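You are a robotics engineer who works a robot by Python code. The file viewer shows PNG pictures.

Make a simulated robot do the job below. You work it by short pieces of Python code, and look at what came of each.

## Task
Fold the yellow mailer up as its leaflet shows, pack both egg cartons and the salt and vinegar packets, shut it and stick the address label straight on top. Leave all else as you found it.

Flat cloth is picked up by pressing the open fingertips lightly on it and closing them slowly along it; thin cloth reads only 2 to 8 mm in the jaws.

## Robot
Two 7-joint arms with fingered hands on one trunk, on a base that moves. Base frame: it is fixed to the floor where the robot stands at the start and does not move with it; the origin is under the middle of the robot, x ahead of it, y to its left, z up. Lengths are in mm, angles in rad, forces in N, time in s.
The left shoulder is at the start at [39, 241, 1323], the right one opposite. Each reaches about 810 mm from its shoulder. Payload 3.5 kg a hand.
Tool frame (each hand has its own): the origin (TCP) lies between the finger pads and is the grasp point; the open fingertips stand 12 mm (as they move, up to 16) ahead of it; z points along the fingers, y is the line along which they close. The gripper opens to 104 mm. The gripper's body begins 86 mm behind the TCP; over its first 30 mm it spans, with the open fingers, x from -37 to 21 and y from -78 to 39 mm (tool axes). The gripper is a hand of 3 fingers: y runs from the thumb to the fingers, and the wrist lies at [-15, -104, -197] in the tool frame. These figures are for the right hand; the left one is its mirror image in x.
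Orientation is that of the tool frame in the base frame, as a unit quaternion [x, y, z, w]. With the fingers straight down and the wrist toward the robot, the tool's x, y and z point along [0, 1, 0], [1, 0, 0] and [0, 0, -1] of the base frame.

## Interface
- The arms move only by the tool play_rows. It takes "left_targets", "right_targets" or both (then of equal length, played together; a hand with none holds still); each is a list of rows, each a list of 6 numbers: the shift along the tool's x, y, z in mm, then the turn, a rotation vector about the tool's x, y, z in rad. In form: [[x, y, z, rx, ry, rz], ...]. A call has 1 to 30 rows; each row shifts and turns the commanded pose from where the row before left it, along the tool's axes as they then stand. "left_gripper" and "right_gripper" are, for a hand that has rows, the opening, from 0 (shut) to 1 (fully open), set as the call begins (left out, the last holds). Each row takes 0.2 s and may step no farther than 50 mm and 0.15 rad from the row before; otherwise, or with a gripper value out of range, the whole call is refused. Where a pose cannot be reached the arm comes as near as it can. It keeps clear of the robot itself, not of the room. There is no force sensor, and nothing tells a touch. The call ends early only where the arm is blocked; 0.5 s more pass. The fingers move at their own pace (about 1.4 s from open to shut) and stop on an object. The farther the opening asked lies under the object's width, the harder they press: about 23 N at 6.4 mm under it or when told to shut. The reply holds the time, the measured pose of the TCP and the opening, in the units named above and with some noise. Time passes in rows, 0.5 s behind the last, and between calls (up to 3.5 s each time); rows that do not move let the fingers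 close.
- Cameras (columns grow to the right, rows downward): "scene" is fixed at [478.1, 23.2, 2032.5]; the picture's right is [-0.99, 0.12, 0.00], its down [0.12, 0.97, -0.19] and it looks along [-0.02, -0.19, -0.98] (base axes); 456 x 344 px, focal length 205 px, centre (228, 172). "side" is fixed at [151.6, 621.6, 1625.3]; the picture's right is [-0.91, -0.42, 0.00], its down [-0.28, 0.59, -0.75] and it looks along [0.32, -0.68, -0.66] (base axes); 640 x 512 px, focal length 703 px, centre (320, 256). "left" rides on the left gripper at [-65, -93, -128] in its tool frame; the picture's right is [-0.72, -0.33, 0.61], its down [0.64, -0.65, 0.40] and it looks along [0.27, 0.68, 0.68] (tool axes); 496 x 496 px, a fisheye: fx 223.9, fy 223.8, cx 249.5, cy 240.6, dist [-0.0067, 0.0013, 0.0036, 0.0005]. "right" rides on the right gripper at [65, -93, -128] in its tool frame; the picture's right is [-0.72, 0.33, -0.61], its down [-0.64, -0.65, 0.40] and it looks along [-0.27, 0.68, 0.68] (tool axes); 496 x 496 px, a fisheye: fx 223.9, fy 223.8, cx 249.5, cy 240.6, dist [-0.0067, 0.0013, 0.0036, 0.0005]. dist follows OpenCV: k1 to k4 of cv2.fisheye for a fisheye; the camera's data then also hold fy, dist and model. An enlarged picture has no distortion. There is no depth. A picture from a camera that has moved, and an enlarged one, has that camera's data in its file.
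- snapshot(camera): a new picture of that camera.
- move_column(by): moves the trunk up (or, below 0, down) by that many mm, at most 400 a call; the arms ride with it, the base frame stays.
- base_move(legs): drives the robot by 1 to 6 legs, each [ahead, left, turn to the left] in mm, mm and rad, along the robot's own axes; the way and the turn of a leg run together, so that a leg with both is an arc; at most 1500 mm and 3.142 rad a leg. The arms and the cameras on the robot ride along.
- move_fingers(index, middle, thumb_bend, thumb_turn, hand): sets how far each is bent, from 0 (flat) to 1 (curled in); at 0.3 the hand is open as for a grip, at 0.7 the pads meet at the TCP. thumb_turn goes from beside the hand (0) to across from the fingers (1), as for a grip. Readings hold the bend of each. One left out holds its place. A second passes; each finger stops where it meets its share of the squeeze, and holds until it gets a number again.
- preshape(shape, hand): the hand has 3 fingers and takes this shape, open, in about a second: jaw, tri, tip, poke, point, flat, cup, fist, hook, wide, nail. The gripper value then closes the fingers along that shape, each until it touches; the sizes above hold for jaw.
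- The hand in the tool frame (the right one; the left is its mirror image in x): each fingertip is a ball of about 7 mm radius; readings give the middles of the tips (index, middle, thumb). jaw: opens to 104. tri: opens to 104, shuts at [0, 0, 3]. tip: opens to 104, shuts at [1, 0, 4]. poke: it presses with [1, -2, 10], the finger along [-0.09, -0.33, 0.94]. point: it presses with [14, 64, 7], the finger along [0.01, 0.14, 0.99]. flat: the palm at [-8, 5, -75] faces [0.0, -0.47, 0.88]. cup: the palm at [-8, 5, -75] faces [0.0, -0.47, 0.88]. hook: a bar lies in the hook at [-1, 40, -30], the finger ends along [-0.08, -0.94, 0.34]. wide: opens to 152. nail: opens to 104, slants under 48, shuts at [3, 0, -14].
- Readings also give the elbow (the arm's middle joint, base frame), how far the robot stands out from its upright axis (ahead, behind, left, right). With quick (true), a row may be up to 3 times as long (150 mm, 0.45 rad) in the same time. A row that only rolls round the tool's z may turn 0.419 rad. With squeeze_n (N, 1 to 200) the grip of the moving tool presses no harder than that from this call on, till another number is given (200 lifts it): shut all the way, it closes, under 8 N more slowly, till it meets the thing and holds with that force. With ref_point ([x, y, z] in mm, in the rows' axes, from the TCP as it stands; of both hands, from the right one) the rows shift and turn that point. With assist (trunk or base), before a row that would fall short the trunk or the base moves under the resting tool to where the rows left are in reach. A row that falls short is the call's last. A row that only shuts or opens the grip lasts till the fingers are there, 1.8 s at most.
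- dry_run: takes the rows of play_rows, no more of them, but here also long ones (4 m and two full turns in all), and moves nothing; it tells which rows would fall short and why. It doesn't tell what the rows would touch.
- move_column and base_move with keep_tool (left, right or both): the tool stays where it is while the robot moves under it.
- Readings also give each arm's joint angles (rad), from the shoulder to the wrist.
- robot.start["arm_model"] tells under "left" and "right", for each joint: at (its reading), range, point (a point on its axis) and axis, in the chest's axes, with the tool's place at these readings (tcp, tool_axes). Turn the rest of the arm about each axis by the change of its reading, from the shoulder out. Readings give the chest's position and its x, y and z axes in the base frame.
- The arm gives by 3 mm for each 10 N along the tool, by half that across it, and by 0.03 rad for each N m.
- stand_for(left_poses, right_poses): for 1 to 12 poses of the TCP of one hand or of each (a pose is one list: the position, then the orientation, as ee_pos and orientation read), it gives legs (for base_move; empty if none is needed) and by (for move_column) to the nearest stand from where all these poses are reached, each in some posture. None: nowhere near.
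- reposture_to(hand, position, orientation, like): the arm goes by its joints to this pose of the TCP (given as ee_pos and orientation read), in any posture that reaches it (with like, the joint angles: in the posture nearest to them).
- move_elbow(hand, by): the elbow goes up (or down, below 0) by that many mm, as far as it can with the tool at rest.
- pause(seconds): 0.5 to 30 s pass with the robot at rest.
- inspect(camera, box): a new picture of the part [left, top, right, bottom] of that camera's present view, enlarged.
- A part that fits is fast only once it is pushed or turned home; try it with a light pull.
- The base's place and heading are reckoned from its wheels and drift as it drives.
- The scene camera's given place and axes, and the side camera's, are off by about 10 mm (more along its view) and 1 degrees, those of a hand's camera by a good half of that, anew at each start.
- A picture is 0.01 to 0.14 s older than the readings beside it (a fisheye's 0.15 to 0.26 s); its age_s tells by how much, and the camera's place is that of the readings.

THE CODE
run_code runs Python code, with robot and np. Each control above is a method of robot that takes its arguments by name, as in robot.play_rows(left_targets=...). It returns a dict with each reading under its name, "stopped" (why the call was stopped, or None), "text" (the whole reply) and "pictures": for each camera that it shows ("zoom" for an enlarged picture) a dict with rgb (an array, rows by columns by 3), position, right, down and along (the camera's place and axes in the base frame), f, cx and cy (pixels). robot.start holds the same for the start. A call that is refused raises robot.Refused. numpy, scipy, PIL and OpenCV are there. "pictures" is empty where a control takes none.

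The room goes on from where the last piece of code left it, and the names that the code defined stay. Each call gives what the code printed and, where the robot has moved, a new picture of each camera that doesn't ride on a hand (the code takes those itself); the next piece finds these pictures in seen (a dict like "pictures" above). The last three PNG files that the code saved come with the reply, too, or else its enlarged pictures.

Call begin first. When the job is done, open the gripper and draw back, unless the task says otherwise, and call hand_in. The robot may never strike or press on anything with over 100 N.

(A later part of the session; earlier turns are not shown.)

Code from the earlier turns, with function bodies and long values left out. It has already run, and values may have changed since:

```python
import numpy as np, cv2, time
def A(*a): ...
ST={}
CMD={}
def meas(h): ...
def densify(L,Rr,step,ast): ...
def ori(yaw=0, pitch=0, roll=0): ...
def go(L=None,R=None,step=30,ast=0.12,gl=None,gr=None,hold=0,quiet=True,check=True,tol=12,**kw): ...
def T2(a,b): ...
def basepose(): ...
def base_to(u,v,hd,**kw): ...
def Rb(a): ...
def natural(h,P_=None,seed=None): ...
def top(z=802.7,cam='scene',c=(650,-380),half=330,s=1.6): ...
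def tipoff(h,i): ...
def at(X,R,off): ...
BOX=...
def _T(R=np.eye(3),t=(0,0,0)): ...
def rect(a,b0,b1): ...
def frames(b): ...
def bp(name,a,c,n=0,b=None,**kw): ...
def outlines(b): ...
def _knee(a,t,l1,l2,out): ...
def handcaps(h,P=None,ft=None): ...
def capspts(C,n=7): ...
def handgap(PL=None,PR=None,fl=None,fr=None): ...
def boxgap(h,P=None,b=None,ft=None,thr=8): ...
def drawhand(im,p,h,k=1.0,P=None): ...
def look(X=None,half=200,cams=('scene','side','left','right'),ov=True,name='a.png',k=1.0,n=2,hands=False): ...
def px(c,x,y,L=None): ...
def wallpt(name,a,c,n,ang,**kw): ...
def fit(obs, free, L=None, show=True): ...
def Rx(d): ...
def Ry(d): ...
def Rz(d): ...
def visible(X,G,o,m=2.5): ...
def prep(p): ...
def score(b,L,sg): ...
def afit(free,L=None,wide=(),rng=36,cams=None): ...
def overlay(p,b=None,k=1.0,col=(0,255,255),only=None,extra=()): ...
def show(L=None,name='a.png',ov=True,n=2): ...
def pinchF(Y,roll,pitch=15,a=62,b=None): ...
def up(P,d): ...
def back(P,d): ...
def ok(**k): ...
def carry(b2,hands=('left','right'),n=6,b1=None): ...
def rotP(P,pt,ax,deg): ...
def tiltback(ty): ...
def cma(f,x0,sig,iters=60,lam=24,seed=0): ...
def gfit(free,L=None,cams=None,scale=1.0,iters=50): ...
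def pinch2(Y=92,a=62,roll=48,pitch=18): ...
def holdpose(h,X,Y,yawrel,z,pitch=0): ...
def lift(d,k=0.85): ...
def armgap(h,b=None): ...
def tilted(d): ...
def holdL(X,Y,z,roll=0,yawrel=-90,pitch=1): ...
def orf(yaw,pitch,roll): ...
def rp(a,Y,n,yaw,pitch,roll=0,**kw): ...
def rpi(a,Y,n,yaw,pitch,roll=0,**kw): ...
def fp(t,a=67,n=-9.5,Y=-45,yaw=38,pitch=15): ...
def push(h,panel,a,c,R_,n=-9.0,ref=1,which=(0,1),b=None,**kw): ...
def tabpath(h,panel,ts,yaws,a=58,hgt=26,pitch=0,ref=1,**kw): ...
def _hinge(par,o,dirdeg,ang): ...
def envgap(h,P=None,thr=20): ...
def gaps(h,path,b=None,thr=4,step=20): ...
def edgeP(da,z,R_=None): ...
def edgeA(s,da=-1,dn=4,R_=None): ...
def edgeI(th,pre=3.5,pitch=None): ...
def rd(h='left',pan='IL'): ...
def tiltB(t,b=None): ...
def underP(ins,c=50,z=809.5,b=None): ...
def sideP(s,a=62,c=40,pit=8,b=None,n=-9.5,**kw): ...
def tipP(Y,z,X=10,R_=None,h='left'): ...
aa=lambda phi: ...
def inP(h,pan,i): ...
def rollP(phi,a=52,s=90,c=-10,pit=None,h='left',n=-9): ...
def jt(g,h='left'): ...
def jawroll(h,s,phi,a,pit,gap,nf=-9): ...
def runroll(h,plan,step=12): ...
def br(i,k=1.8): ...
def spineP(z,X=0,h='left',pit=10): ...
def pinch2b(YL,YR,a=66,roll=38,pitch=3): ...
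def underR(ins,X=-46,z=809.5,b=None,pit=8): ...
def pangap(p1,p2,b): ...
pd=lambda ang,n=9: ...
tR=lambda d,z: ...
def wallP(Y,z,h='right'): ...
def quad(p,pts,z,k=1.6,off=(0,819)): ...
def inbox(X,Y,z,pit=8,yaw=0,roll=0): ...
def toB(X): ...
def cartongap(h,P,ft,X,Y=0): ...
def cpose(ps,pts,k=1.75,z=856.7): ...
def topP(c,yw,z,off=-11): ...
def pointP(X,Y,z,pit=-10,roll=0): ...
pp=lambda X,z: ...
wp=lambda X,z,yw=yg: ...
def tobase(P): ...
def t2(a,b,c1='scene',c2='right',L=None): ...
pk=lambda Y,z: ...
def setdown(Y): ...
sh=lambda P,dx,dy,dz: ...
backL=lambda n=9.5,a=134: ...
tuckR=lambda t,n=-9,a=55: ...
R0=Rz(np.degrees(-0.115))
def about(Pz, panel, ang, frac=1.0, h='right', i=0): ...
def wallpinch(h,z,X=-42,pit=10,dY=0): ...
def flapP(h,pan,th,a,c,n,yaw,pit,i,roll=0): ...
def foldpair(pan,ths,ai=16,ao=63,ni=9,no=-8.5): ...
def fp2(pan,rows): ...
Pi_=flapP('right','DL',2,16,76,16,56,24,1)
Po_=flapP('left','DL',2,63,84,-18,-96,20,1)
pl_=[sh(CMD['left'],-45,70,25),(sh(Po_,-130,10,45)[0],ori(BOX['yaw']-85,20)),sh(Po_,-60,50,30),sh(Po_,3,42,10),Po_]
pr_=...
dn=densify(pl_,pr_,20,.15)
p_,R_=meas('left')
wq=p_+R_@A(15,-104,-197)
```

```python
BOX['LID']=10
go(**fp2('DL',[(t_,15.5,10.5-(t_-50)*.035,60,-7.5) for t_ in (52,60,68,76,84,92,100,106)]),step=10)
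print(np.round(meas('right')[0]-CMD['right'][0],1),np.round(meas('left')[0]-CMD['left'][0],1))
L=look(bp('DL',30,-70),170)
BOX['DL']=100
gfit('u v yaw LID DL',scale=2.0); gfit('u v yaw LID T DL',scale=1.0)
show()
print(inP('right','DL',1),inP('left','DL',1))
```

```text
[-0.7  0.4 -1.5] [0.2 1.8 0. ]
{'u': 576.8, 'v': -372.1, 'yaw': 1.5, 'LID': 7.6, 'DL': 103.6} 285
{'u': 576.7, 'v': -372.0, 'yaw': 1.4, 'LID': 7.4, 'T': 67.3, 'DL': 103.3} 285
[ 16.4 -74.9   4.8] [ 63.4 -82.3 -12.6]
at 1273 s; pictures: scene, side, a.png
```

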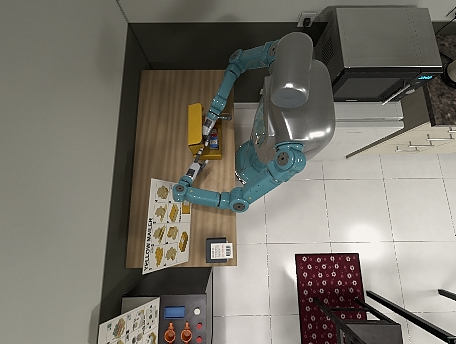

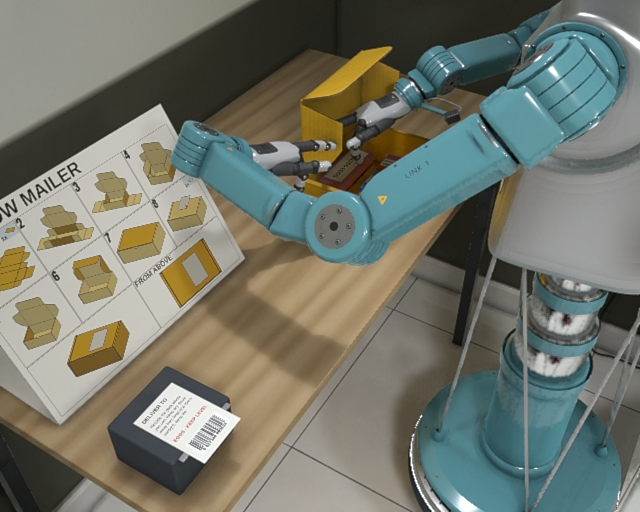

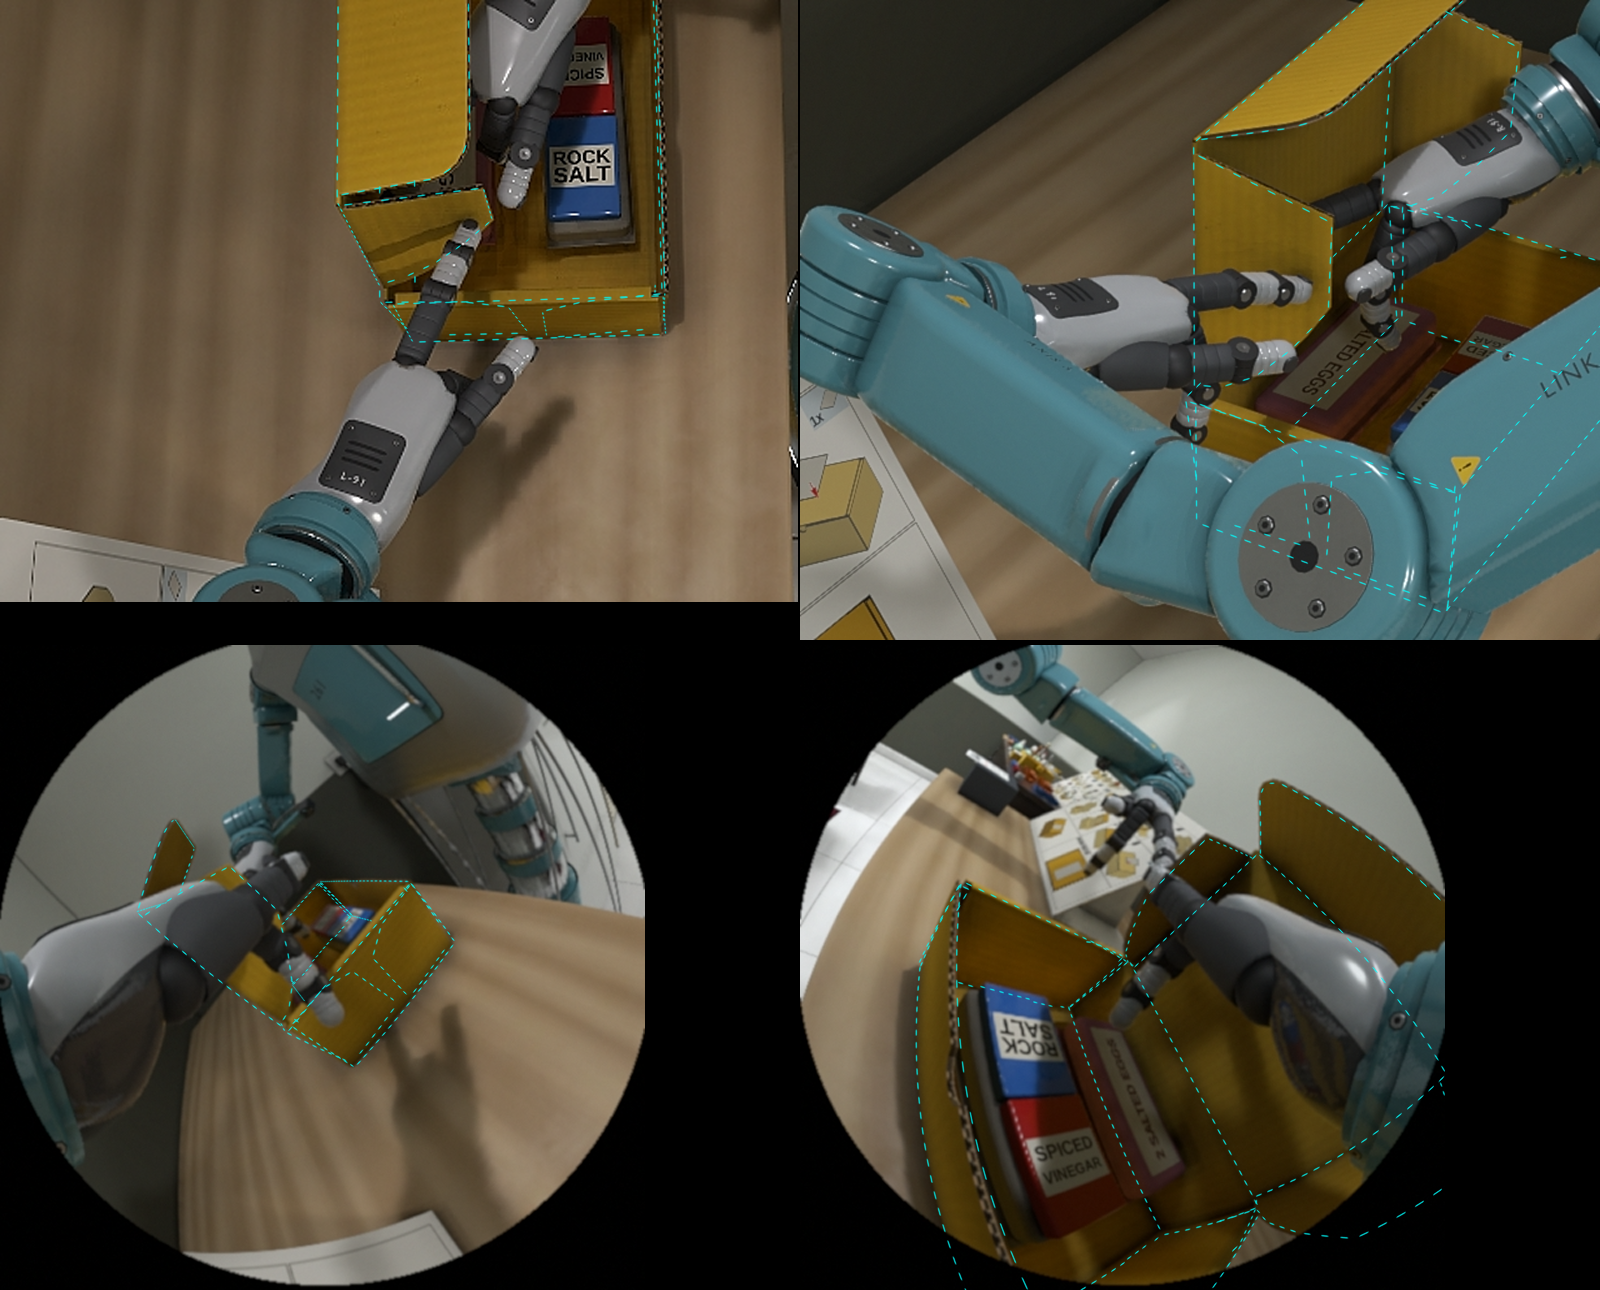

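```python
go(**fp2('DL',[(108,17,5.5,63,-11),(114,18,6,63,-10.5)]),step=8)
L=look(bp('DL',30,-70),170)
BOX['DL']=113
gfit('u v yaw LID DL',scale=1.5)
Rb_=Rz(BOX['yaw'])
go(L=[sh(CMD['left'],-2,25,0),sh(CMD['left'],-5,65,10)],R=[CMD['right'],sh(CMD['right'],-30,-50,12)],step=12)
L=look(A(590,-370,930),210)
BOX['DL']=76;BOX['LID']=8
gfit('u v yaw LID DL',scale=2.0); gfit('u v yaw B F LID T DL DR',scale=1.0)
show()
```

```text
{'u': 576.7, 'v': -373.6, 'yaw': 1.4, 'LID': 7.3, 'DL': 113.2} 299
{'u': 576.8, 'v': -374.1, 'yaw': 0.9, 'LID': 7.9, 'DL': 72.5} 317
{'u': 578.4, 'v': -374.2, 'yaw': 1.1, 'B': 86.2, 'F': 86.9, 'LID': 4.3, 'T': 67.9, 'DL': 71.4, 'DR': 73.4} 327
at 1276 s; pictures: scene, side, a.png
```

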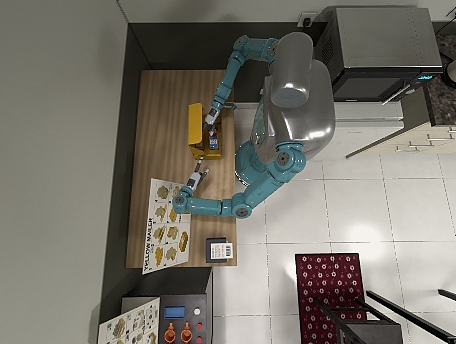

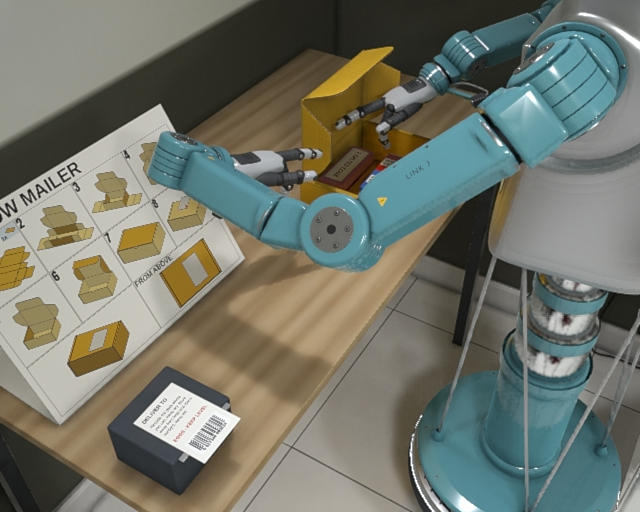

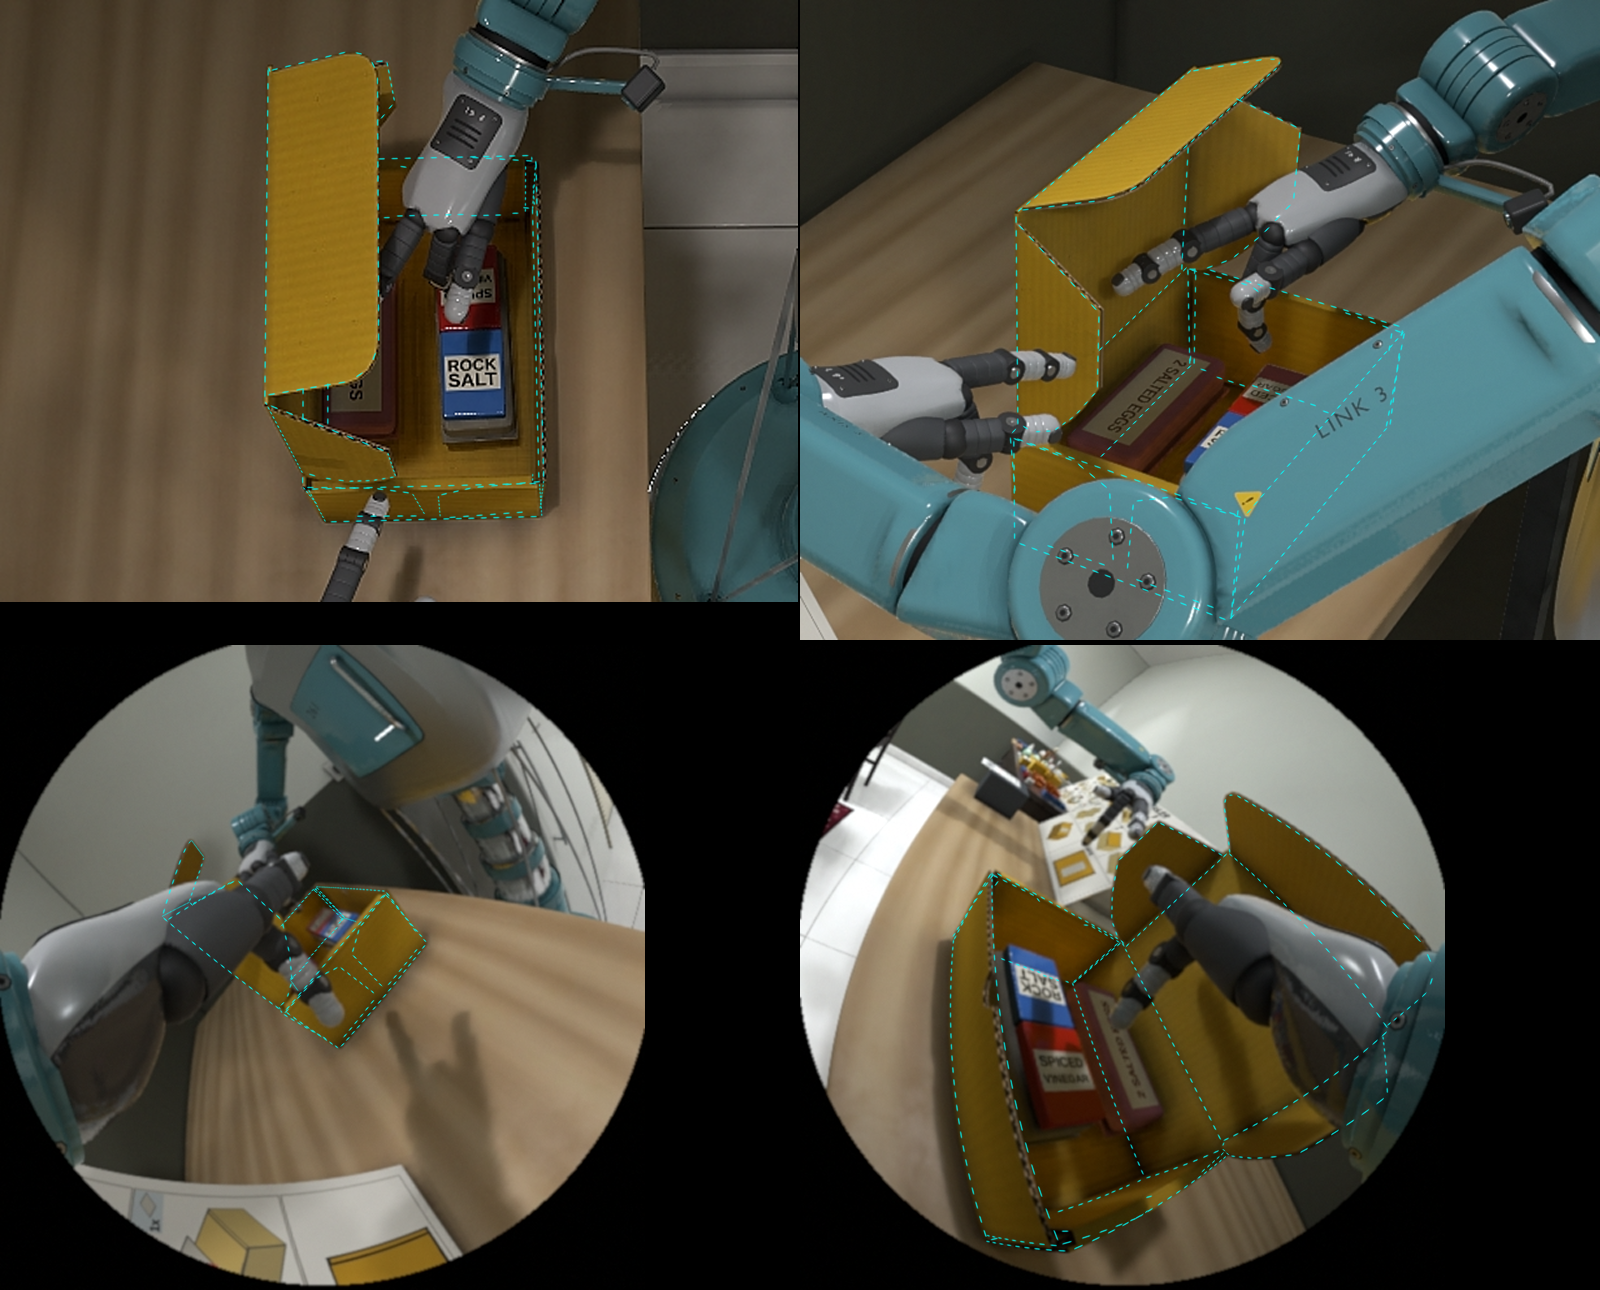

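```python
BOX.update(B=84.5,LID=6.5,u=577.3,DL=72,DR=74); Rb_=Rz(BOX['yaw'])
def sq(h,th,lid=None,a=34,c=108,n=-9.5,b=None,pit=20):
    pan='DL' if h=='left' else 'DR'; sg=-1 if h=='left' else 1; b=dict(b or BOX); b[pan]=th
    if lid is not None: b['LID']=lid
    return at(bp(pan,a,c*sg,n,b=b),ori(BOX['yaw']+sg*90,pit),np.array(ST[h+'_fingertips'])[1])
Pq=sq('right',74,n=-28); Pl=sq('left',72,n=-28)
pr_=[sh(CMD['right'],-50,-65,25),(sh(Pq,-105,0,25)[0],ori(BOX['yaw']+82,22)),sh(Pq,-50,-25,10),Pq]
print(gaps('right',pr_,BOX,thr=20),gaps('left',[Pl],BOX,thr=20),ok(R=pr_),ok(L=Pl))
for lid in (6,30,58):
    d_=dict(L=sq('left',94,lid),R=sq('right',94,lid)); b_=dict(BOX,LID=lid,DL=94,DR=94)
    print(lid,np.round(d_['L'][0]),boxgap('left',d_['L'],b_,thr=15),envgap('left',d_['L'],thr=60),ok(**d_))
```

```text
{('DR', 'middle2'): 19} {('DL', 'middle2'): 18} ok ok
6 [ 613. -162.  938.] [('DL', 'middle2', 0)] [] ok
30 [ 572. -163.  914.] [('DL', 'middle2', 0)] [] ok
58 [ 542. -163.  869.] [('DL', 'middle2', 0)] [] ok
at 1276 s; pictures: scene, side
```

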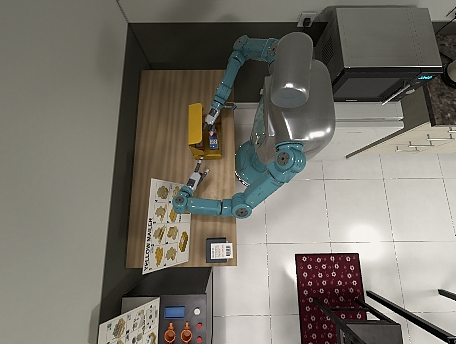

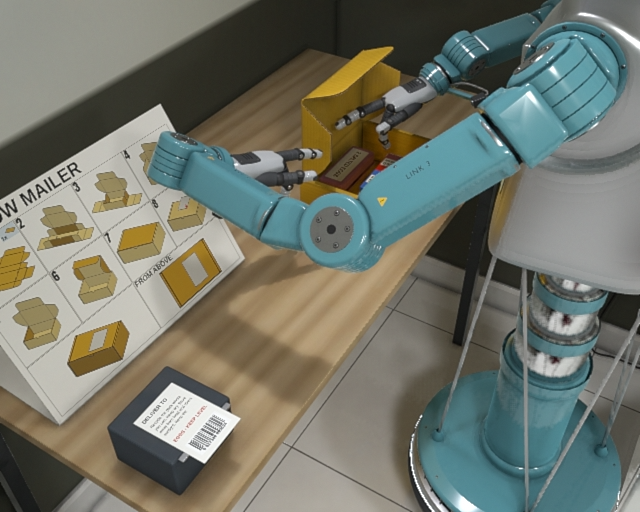

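```python
go(R=pr_,step=25)
go(L=Pl,step=25)
go(L=[sq('left',t_,n=n_) for t_,n_ in ((74,-12),(84,-10.5),(94,-10))],R=[sq('right',t_,n=n_) for t_,n_ in ((74,-12),(84,-10),(94,-9))],step=6)
L=look(A(590,-370,930),210)
BOX.update(DL=92,DR=92)
gfit('u v yaw LID DL DR',scale=2.0); gfit('u v yaw LID T DL DR',scale=1.0)
show()
print(inP('left','DL',1),inP('right','DR',1))
```

```text
{'u': 578.0, 'v': -373.3, 'yaw': 1.1, 'LID': 8.0, 'DL': 94.0, 'DR': 86.9} 413
{'u': 577.8, 'v': -373.1, 'yaw': 1.1, 'LID': 8.0, 'T': 66.1, 'DL': 94.8, 'DR': 87.0} 415
[  28.4 -109.   -11.8] [ 32.5 107.1  -7.1]
at 1283 s; pictures: scene, side, a.png
```

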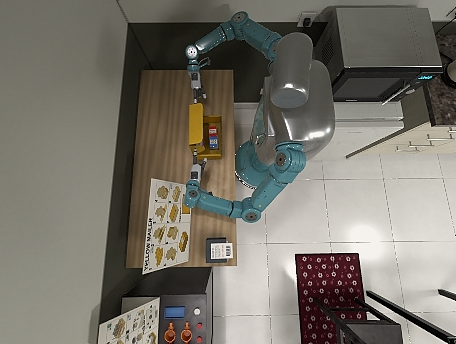

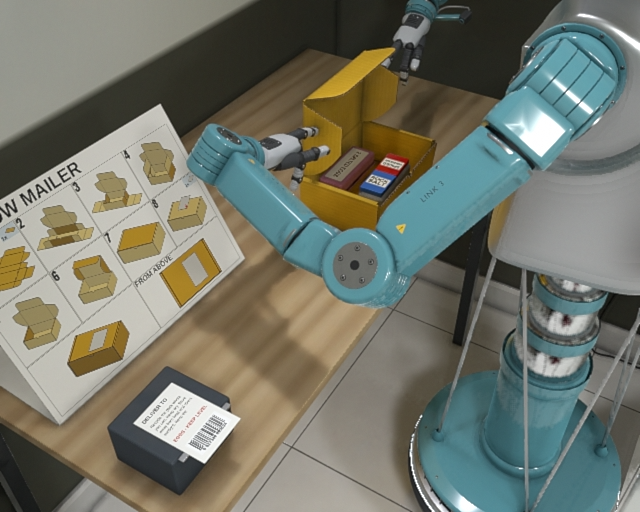

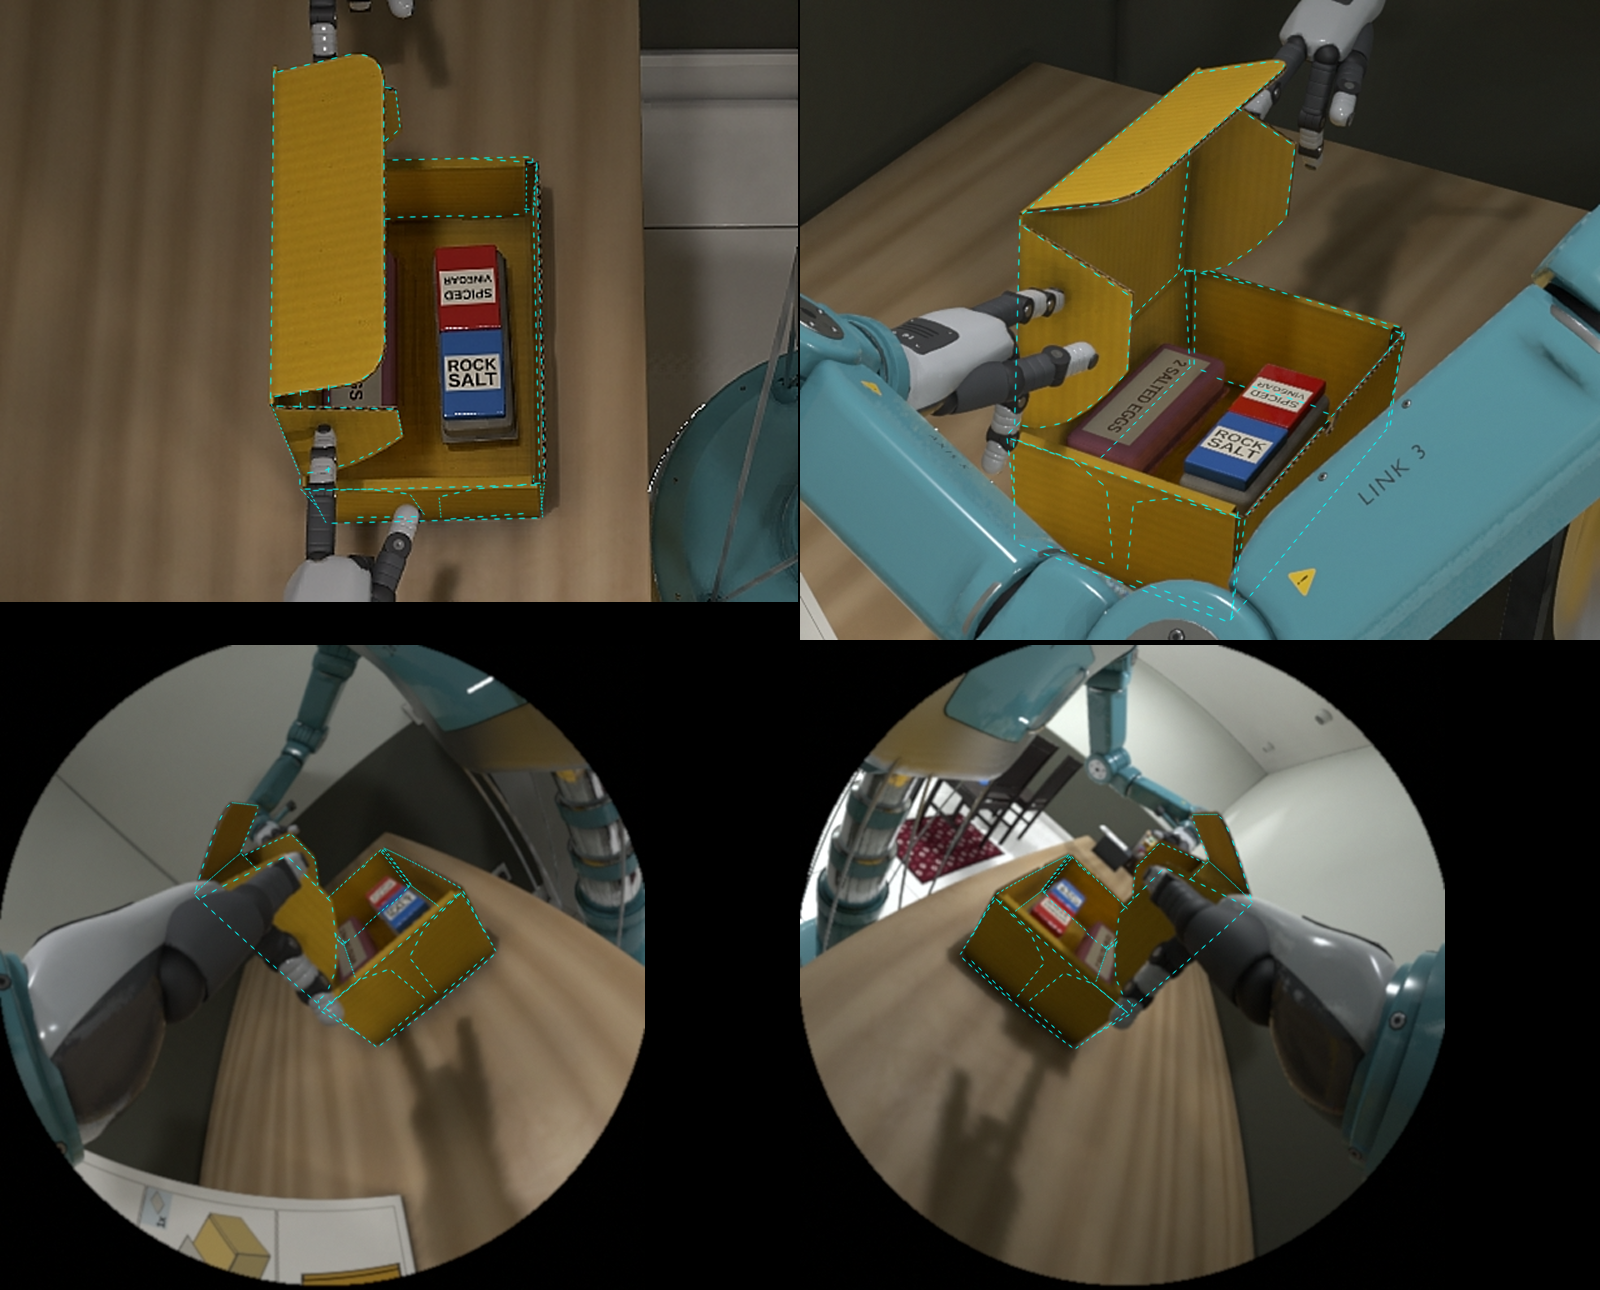

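```python
sqL=lambda lid:sq('left',95,lid,a=31,n=-10.5); sqR=lambda lid:sq('right',95,lid,a=33,n=-6.5)
go(L=sqL(8),R=sqR(8),step=4)
go(L=[sqL(l_) for l_ in (14,20,26,33)],R=[sqR(l_) for l_ in (14,20,26,33)],step=10)
L=look(A(590,-370,930),210)
BOX.update(DL=94,DR=94,LID=30)
gfit('u v yaw LID DL DR',scale=2.0); gfit('u v yaw B LID T DL DR',scale=1.0)
show()
print(inP('left','DL',1),inP('right','DR',1))
```

```text
{'u': 577.8, 'v': -373.1, 'yaw': 1.2, 'LID': 14.4, 'DL': 92.3, 'DR': 90.5} 484
{'u': 577.7, 'v': -373.1, 'yaw': 1.3, 'B': 84.5, 'LID': 14.4, 'T': 65.0, 'DL': 93.0, 'DR': 91.5} 482
[ 62.8 -94.1 -12.1] [67.9 88.9 -4.3]
at 1285 s; pictures: scene, side, a.png
```

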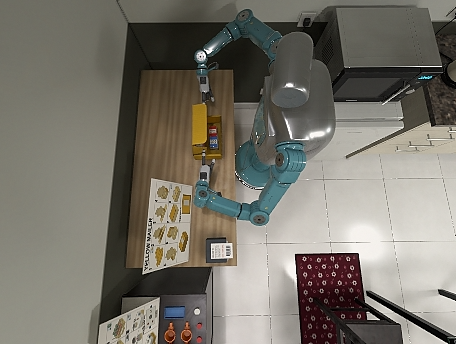

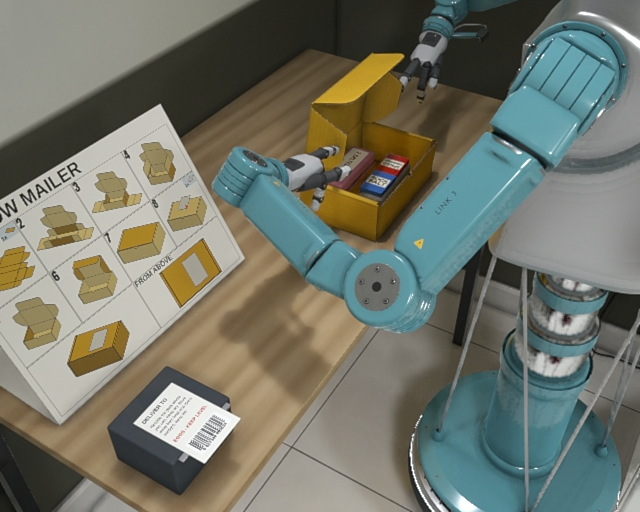

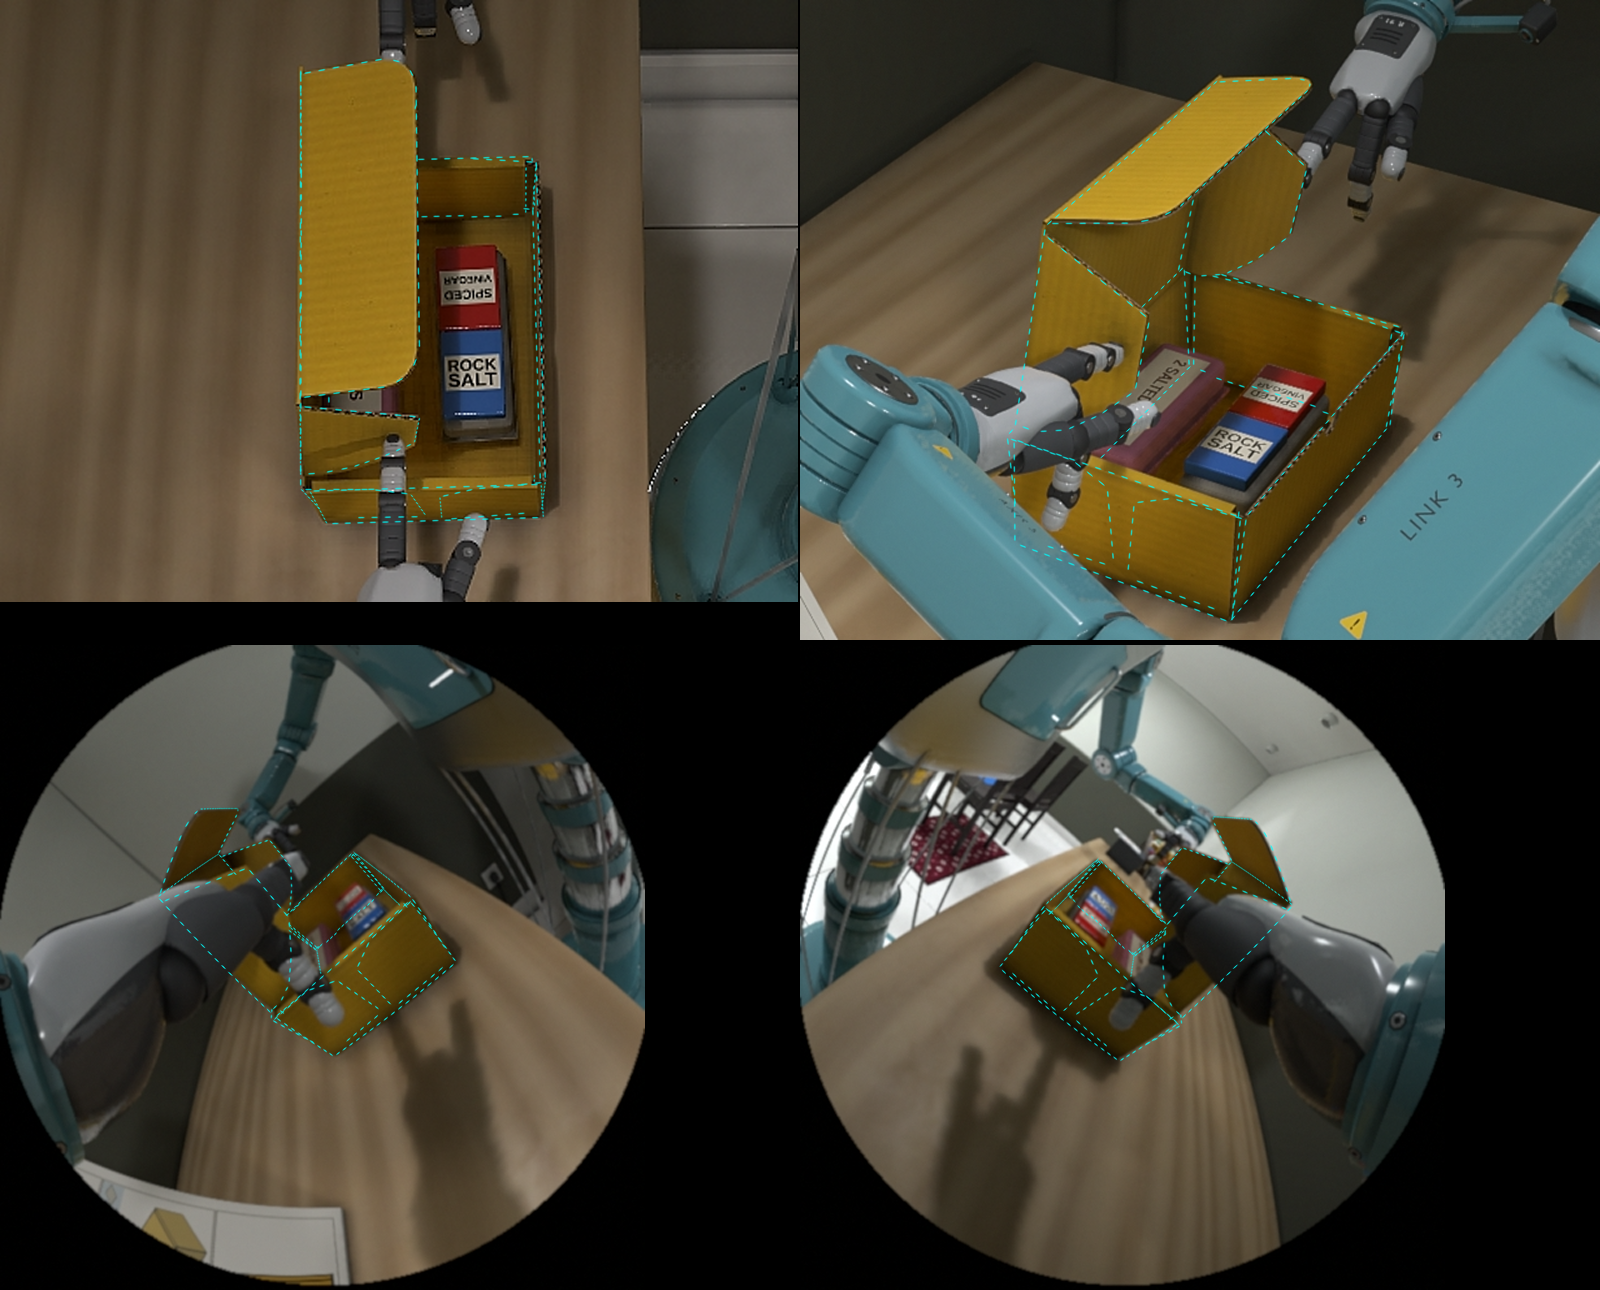

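```python
def hug(h,lid,th=95,al=112,nl=-10,nf=-9.5,follow=0.6,lid0=12,rho0=14,pit=20,dyaw=4,b=None):
    pan='DL' if h=='left' else 'DR'; sg=-1 if h=='left' else 1; b=dict(b or BOX); b[pan]=th; b['LID']=lid
    G_=frames(b); Gl=G_['LID']; Gf=G_[pan]; ftz=np.array(ST[h+'_fingertips'])
    Rz_=Rz(b['yaw'])@Ry(rho0-(lid-lid0)*follow)@ori(sg*(90+dyaw),pit)
    M_=np.array([Gl[:3,2],Gl[:3,0],Gf[:3,2]])
    rhs=[nl+Gl[:3,2]@(Gl[:3,3]-Rz_@ftz[1]), al+Gl[:3,0]@(Gl[:3,3]-Rz_@ftz[1]), nf+Gf[:3,2]@(Gf[:3,3]-Rz_@ftz[2])]
    return (np.linalg.solve(M_,rhs),Rz_)
def loc(P_,h,pan,i,b):
    return (np.linalg.inv(frames(b)[pan])@np.r_[P_[0]+P_[1]@np.array(ST[h+'_fingertips'])[i],1])[:3].round(0)
print(np.round(ST['left_fingertips'],1),np.round(ST['right_fingertips'],1))
for lid in (12,35,58):
    b_=dict(BOX,LID=lid,DL=95,DR=95); d_=dict(L=hug('left',lid),R=hug('right',lid))
    print(lid,np.round(d_['L'][0]),loc(d_['L'],'left','LID',1,b_),loc(d_['L'],'left','DL',2,b_),boxgap('left',d_['L'],b_,thr=15),envgap('left',d_['L'],thr=60),ok(**d_))
    print('   ',np.round(d_['R'][0]),loc(d_['R'],'right','LID',1,b_),loc(d_['R'],'right','DR',2,b_),boxgap('right',d_['R'],b_,thr=15))
```

```text
[[ -5.2  -4.1  -2.5]
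 [ 10.9 106.3 -19.5]
 [-40.8  55.8 -47.3]] [[  5.5  -4.7  -4.3]
 [-10.3 106.8 -18.6]
 [ 39.6  56.8 -47.4]]
12 [ 641. -220.  945.] [112.  58. -10.] [  31. -137.   -9.] [('LID', 'middle2', 1), ('DL', 'thumb', 0)] [] ok
    [ 649. -524.  945.] [112. -58. -10.] [ 29. 137.  -9.] [('LID', 'middle2', 1), ('DR', 'thumb', 0)]
35 [ 610. -220.  932.] [112.  58. -10.] [  26. -143.  -10.] [('LID', 'middle2', 1), ('T', 'thumb', 14), ('DL', 'thumb', 1)] [] ok
    [ 618. -525.  933.] [112. -59. -10.] [ 24. 143.  -9.] [('LID', 'middle2', 1), ('T', 'thumb', 13), ('DR', 'thumb', 0)]
58 [ 587. -220.  906.] [112.  59. -10.] [  21. -149.  -10.] [('LID', 'middle2', 1), ('T', 'thumb', 8), ('DL', 'thumb', 2)] [] ok
    [ 594. -526.  907.] [112. -59. -10.] [ 19. 149. -10.] [('LID', 'middle2', 1), ('T', 'thumb', 7), ('DR', 'thumb', 2)]
at 1285 s; pictures: scene, side
```

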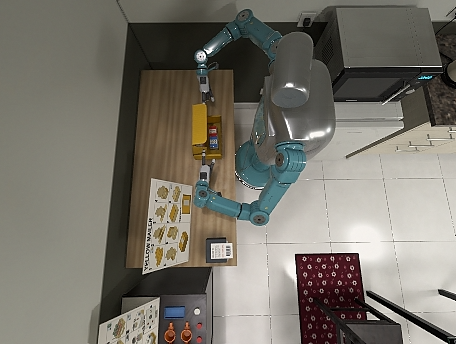

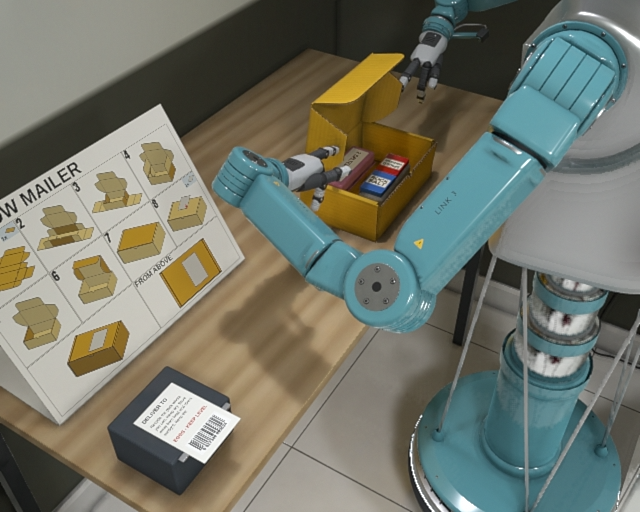

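```python
hg=lambda h,lid,**k:hug(h,lid,**dict(dict(al=100,rho0=-4,follow=.8,dyaw=2),**k))
for lid in (10,35,60):
    b_=dict(BOX,LID=lid,DL=95,DR=95); d_=dict(L=hg('left',lid),R=hg('right',lid))
    print(lid,np.round(d_['L'][0]),loc(d_['L'],'left','LID',1,b_),loc(d_['L'],'left','DL',2,b_),boxgap('left',d_['L'],b_,thr=15),envgap('left',d_['L'],thr=60),ok(**d_))
    print('   ',np.round(d_['R'][0]),loc(d_['R'],'right','LID',1,b_),loc(d_['R'],'right','DR',2,b_),boxgap('right',d_['R'],b_,thr=15))
    p_,R_=d_['L']; print('    camera',(p_+R_@A(-65,-93,-128)).round())
b_=dict(BOX,LID=9,DL=73,DR=73)
Pl=hg('left',9,nl=-17); Pq=hg('right',9,nl=-17)
pl_=[sh(CMD['left'],0,45,5),sh(Pl,0,85,0),sh(Pl,0,22,0)]; pr_=[sh(CMD['right'],0,-45,5),sh(Pq,0,-85,0),sh(Pq,0,-22,0)]
print(gaps('left',pl_[1:],b_,thr=25),gaps('right',pr_[1:],b_,thr=15),ok(L=pl_,R=pr_),envgap('left',pl_[1],thr=80))
```

```text
10 [ 658. -219.  930.] [100.  59. -10.] [  39. -111.   -9.] [('LID', 'middle2', 1), ('DL', 'thumb', 0)] [] ok
    [ 665. -525.  931.] [100. -59. -10.] [ 37. 112.  -9.] [('LID', 'middle2', 1), ('DR', 'thumb', 0)]
    camera [ 591.  -87. 1016.]
35 [ 634. -219.  923.] [100.  59. -10.] [  38. -115.  -10.] [('LID', 'middle2', 1), ('DL', 'thumb', 0)] [] ok
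    [ 642. -525.  924.] [100. -59. -10.] [ 36. 116. -10.] [('LID', 'middle2', 1), ('DR', 'thumb', 0)]
    camera [542. -88. 982.]
60 [ 617. -220.  905.] [100.  59. -10.] [  36. -119.   -9.] [('LID', 'middle2', 1), ('DL', 'thumb', 0)] [] ok
    [ 624. -526.  906.] [100. -59. -10.] [ 34. 120. -10.] [('LID', 'middle2', 1), ('DR', 'thumb', 0)]
    camera [510. -89. 930.]
{('DL', 'middle2'): -8, ('LID', 'middle2'): 8, ('DL', 'thumb'): 8} {('DR', 'middle2'): -9, ('LID', 'middle2'): 7, ('DR', 'thumb'): 9} ok [('leaflet', 'index2', 76)]
at 1285 s; pictures: scene, side
```

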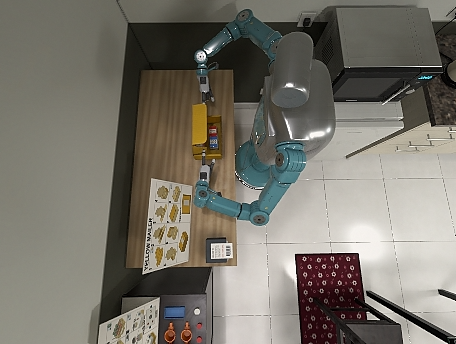

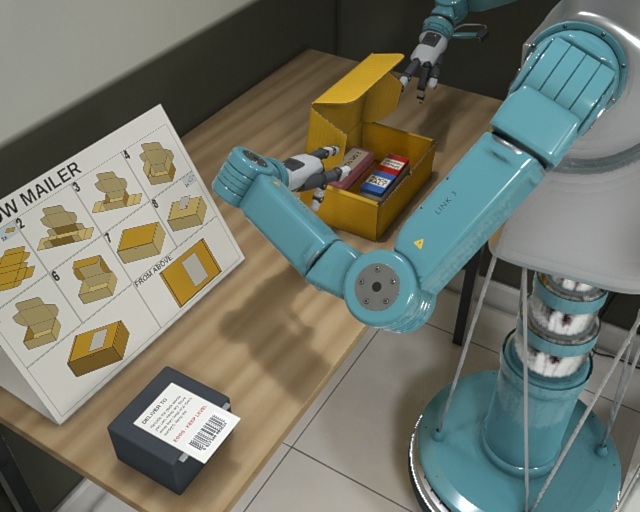

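```python
go(L=pl_[:2],R=pr_[:2],step=15)
L=look(A(590,-370,930),210,cams=('scene','side'))
BOX.update(DL=73,DR=74,LID=9)
gfit('u v yaw LID DL DR',scale=1.5)
Pl=hg('left',BOX['LID'],nl=-17); Pq=hg('right',BOX['LID'],nl=-17)
go(L=sh(Pl,0,22,0),R=sh(Pq,0,-22,0),step=15)
l0=BOX['LID']
go(L=[hg('left',l0,nl=-12,th=85,nf=-11),hg('left',l0,nf=-11)],R=[hg('right',l0,nl=-12,th=85),hg('right',l0,nf=-7.5)],step=6)
L=look(A(590,-370,930),210)
BOX.update(DL=93,DR=93)
gfit('u v yaw LID DL DR',scale=2.0); gfit('u v yaw LID T DL DR',scale=1.0)
show()
print(inP('left','DL',2),inP('right','DR',2),inP('left','LID',1),inP('right','LID',1))
```

```text
{'u': 578.4, 'v': -373.8, 'yaw': 1.2, 'LID': 11.0, 'DL': 72.0, 'DR': 75.3} 225
{'u': 577.2, 'v': -372.8, 'yaw': 1.4, 'LID': 11.9, 'DL': 93.5, 'DR': 88.2} 382
{'u': 577.3, 'v': -372.8, 'yaw': 1.4, 'LID': 11.9, 'T': 66.6, 'DL': 93.3, 'DR': 88.2} 383
[  34.3 -111.7  -11.3] [ 36.9 110.   -6.7] [ 99.8  61.6 -13.5] [ 97.2 -59.8 -11.6]
at 1291 s; pictures: scene, side, a.png
```

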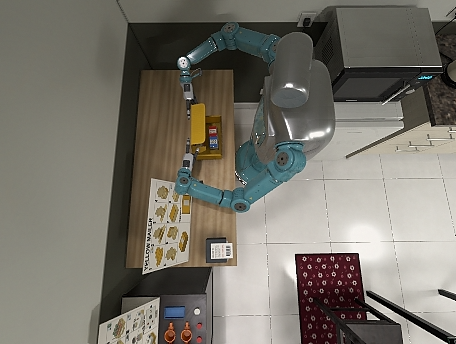

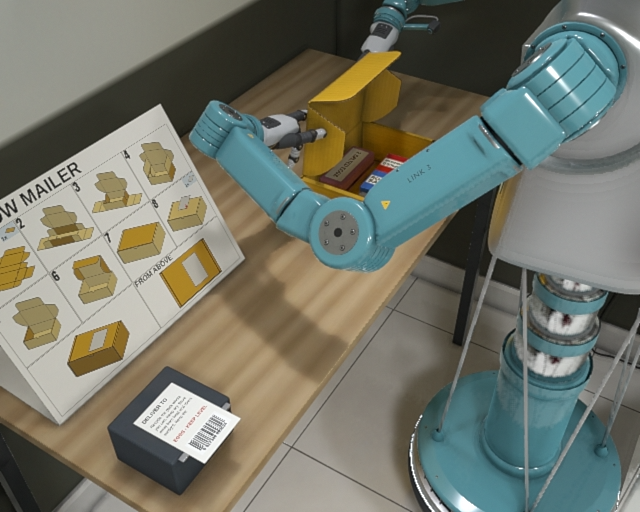

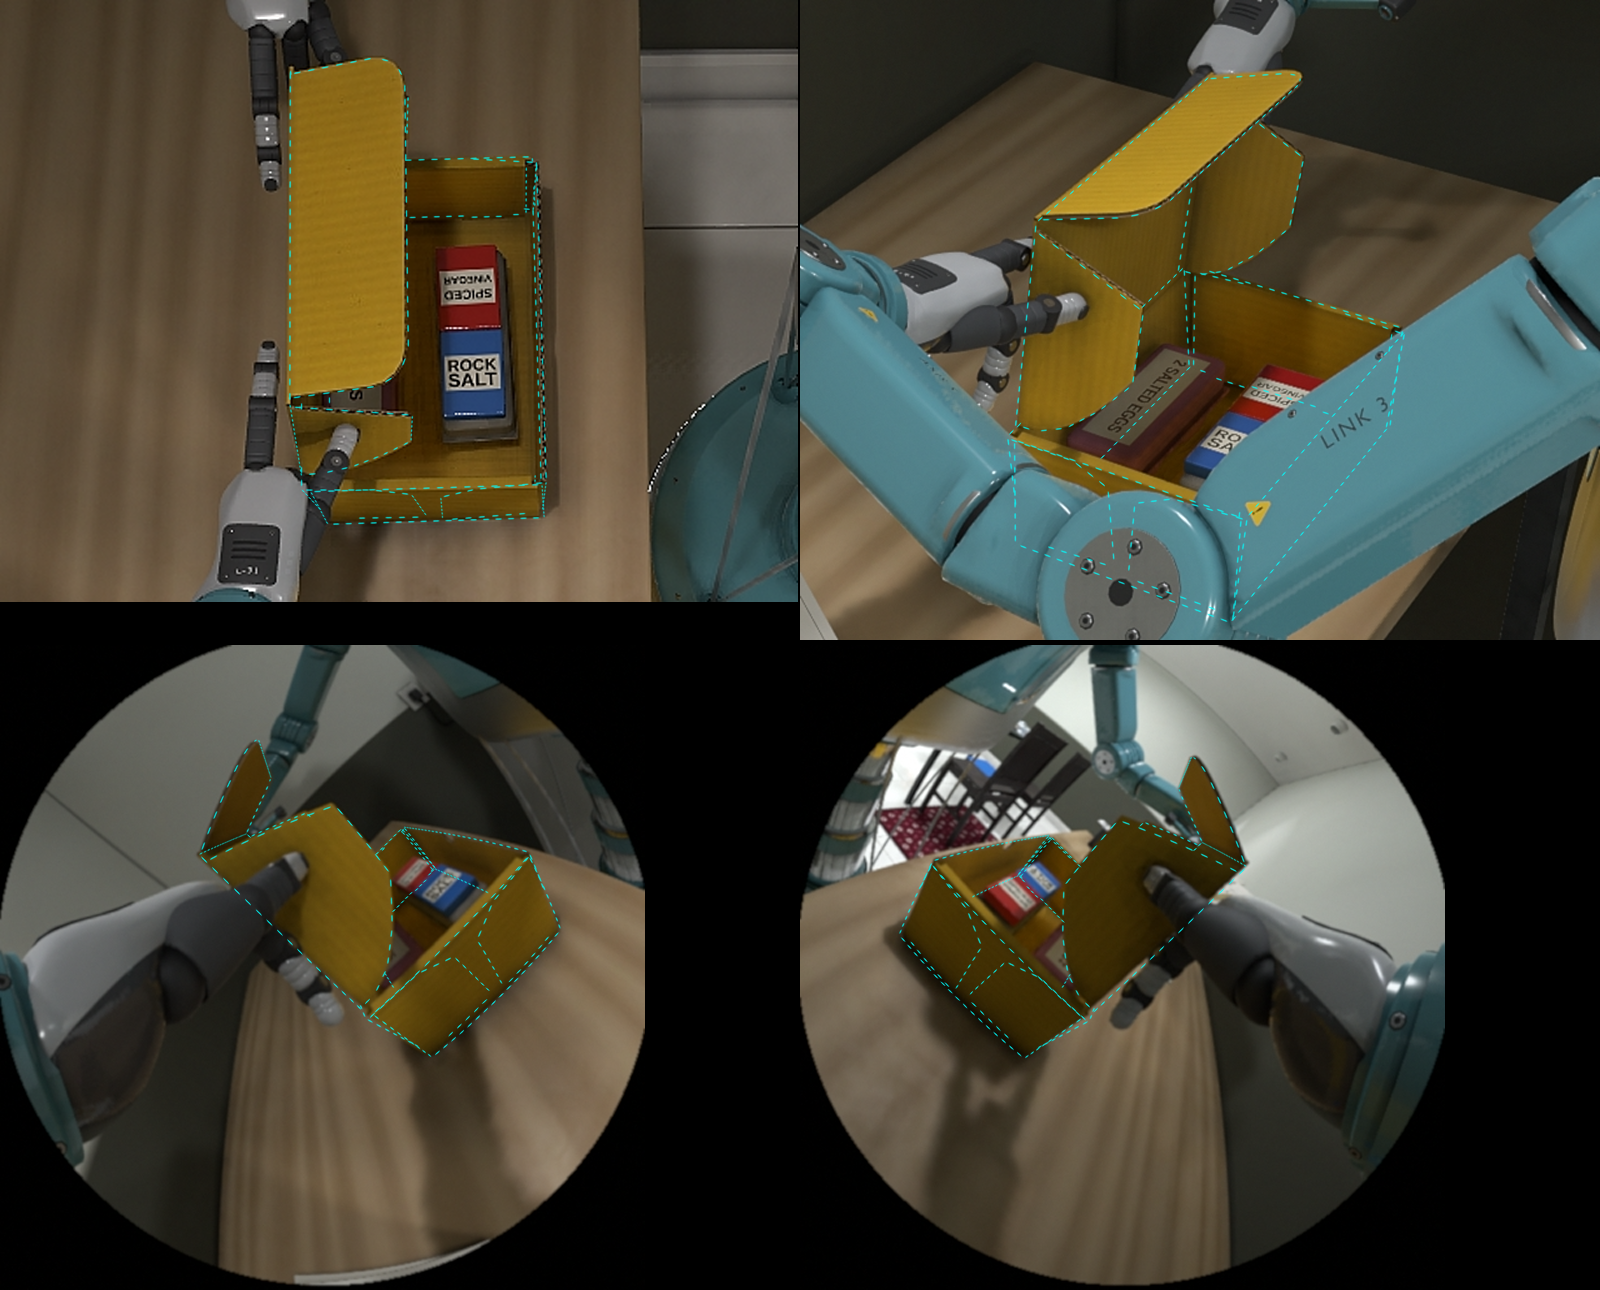

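```python
hL=lambda lid,**k:hg('left',lid,nf=-10.5,**k); hR=lambda lid,**k:hg('right',lid,nf=-5,**k)
go(L=[hL(l_) for l_ in (13,19,25,31,38)],R=[hR(l_) for l_ in (13,19,25,31,38)],step=8)
L=look(A(580,-370,930),210)
BOX.update(DL=93,DR=93,LID=34)
gfit('u v yaw LID DL DR',scale=2.5); gfit('u v yaw B LID T DL DR',scale=1.0)
show()
print(inP('left','DL',2),inP('right','DR',2),inP('left','LID',1),inP('right','LID',1))
```

```text
{'u': 575.8, 'v': -373.6, 'yaw': 1.4, 'LID': 33.4, 'DL': 93.0, 'DR': 95.0} 309
{'u': 577.8, 'v': -373.1, 'yaw': 1.2, 'B': 90.8, 'LID': 24.8, 'T': 67.5, 'DL': 91.9, 'DR': 95.7} 419
[  43.6 -107.9  -11.4] [ 43.8 105.6  -7. ] [98.4 62.7 -5.7] [ 95.4 -56.5  -6.2]
at 1293 s; pictures: scene, side, a.png
```

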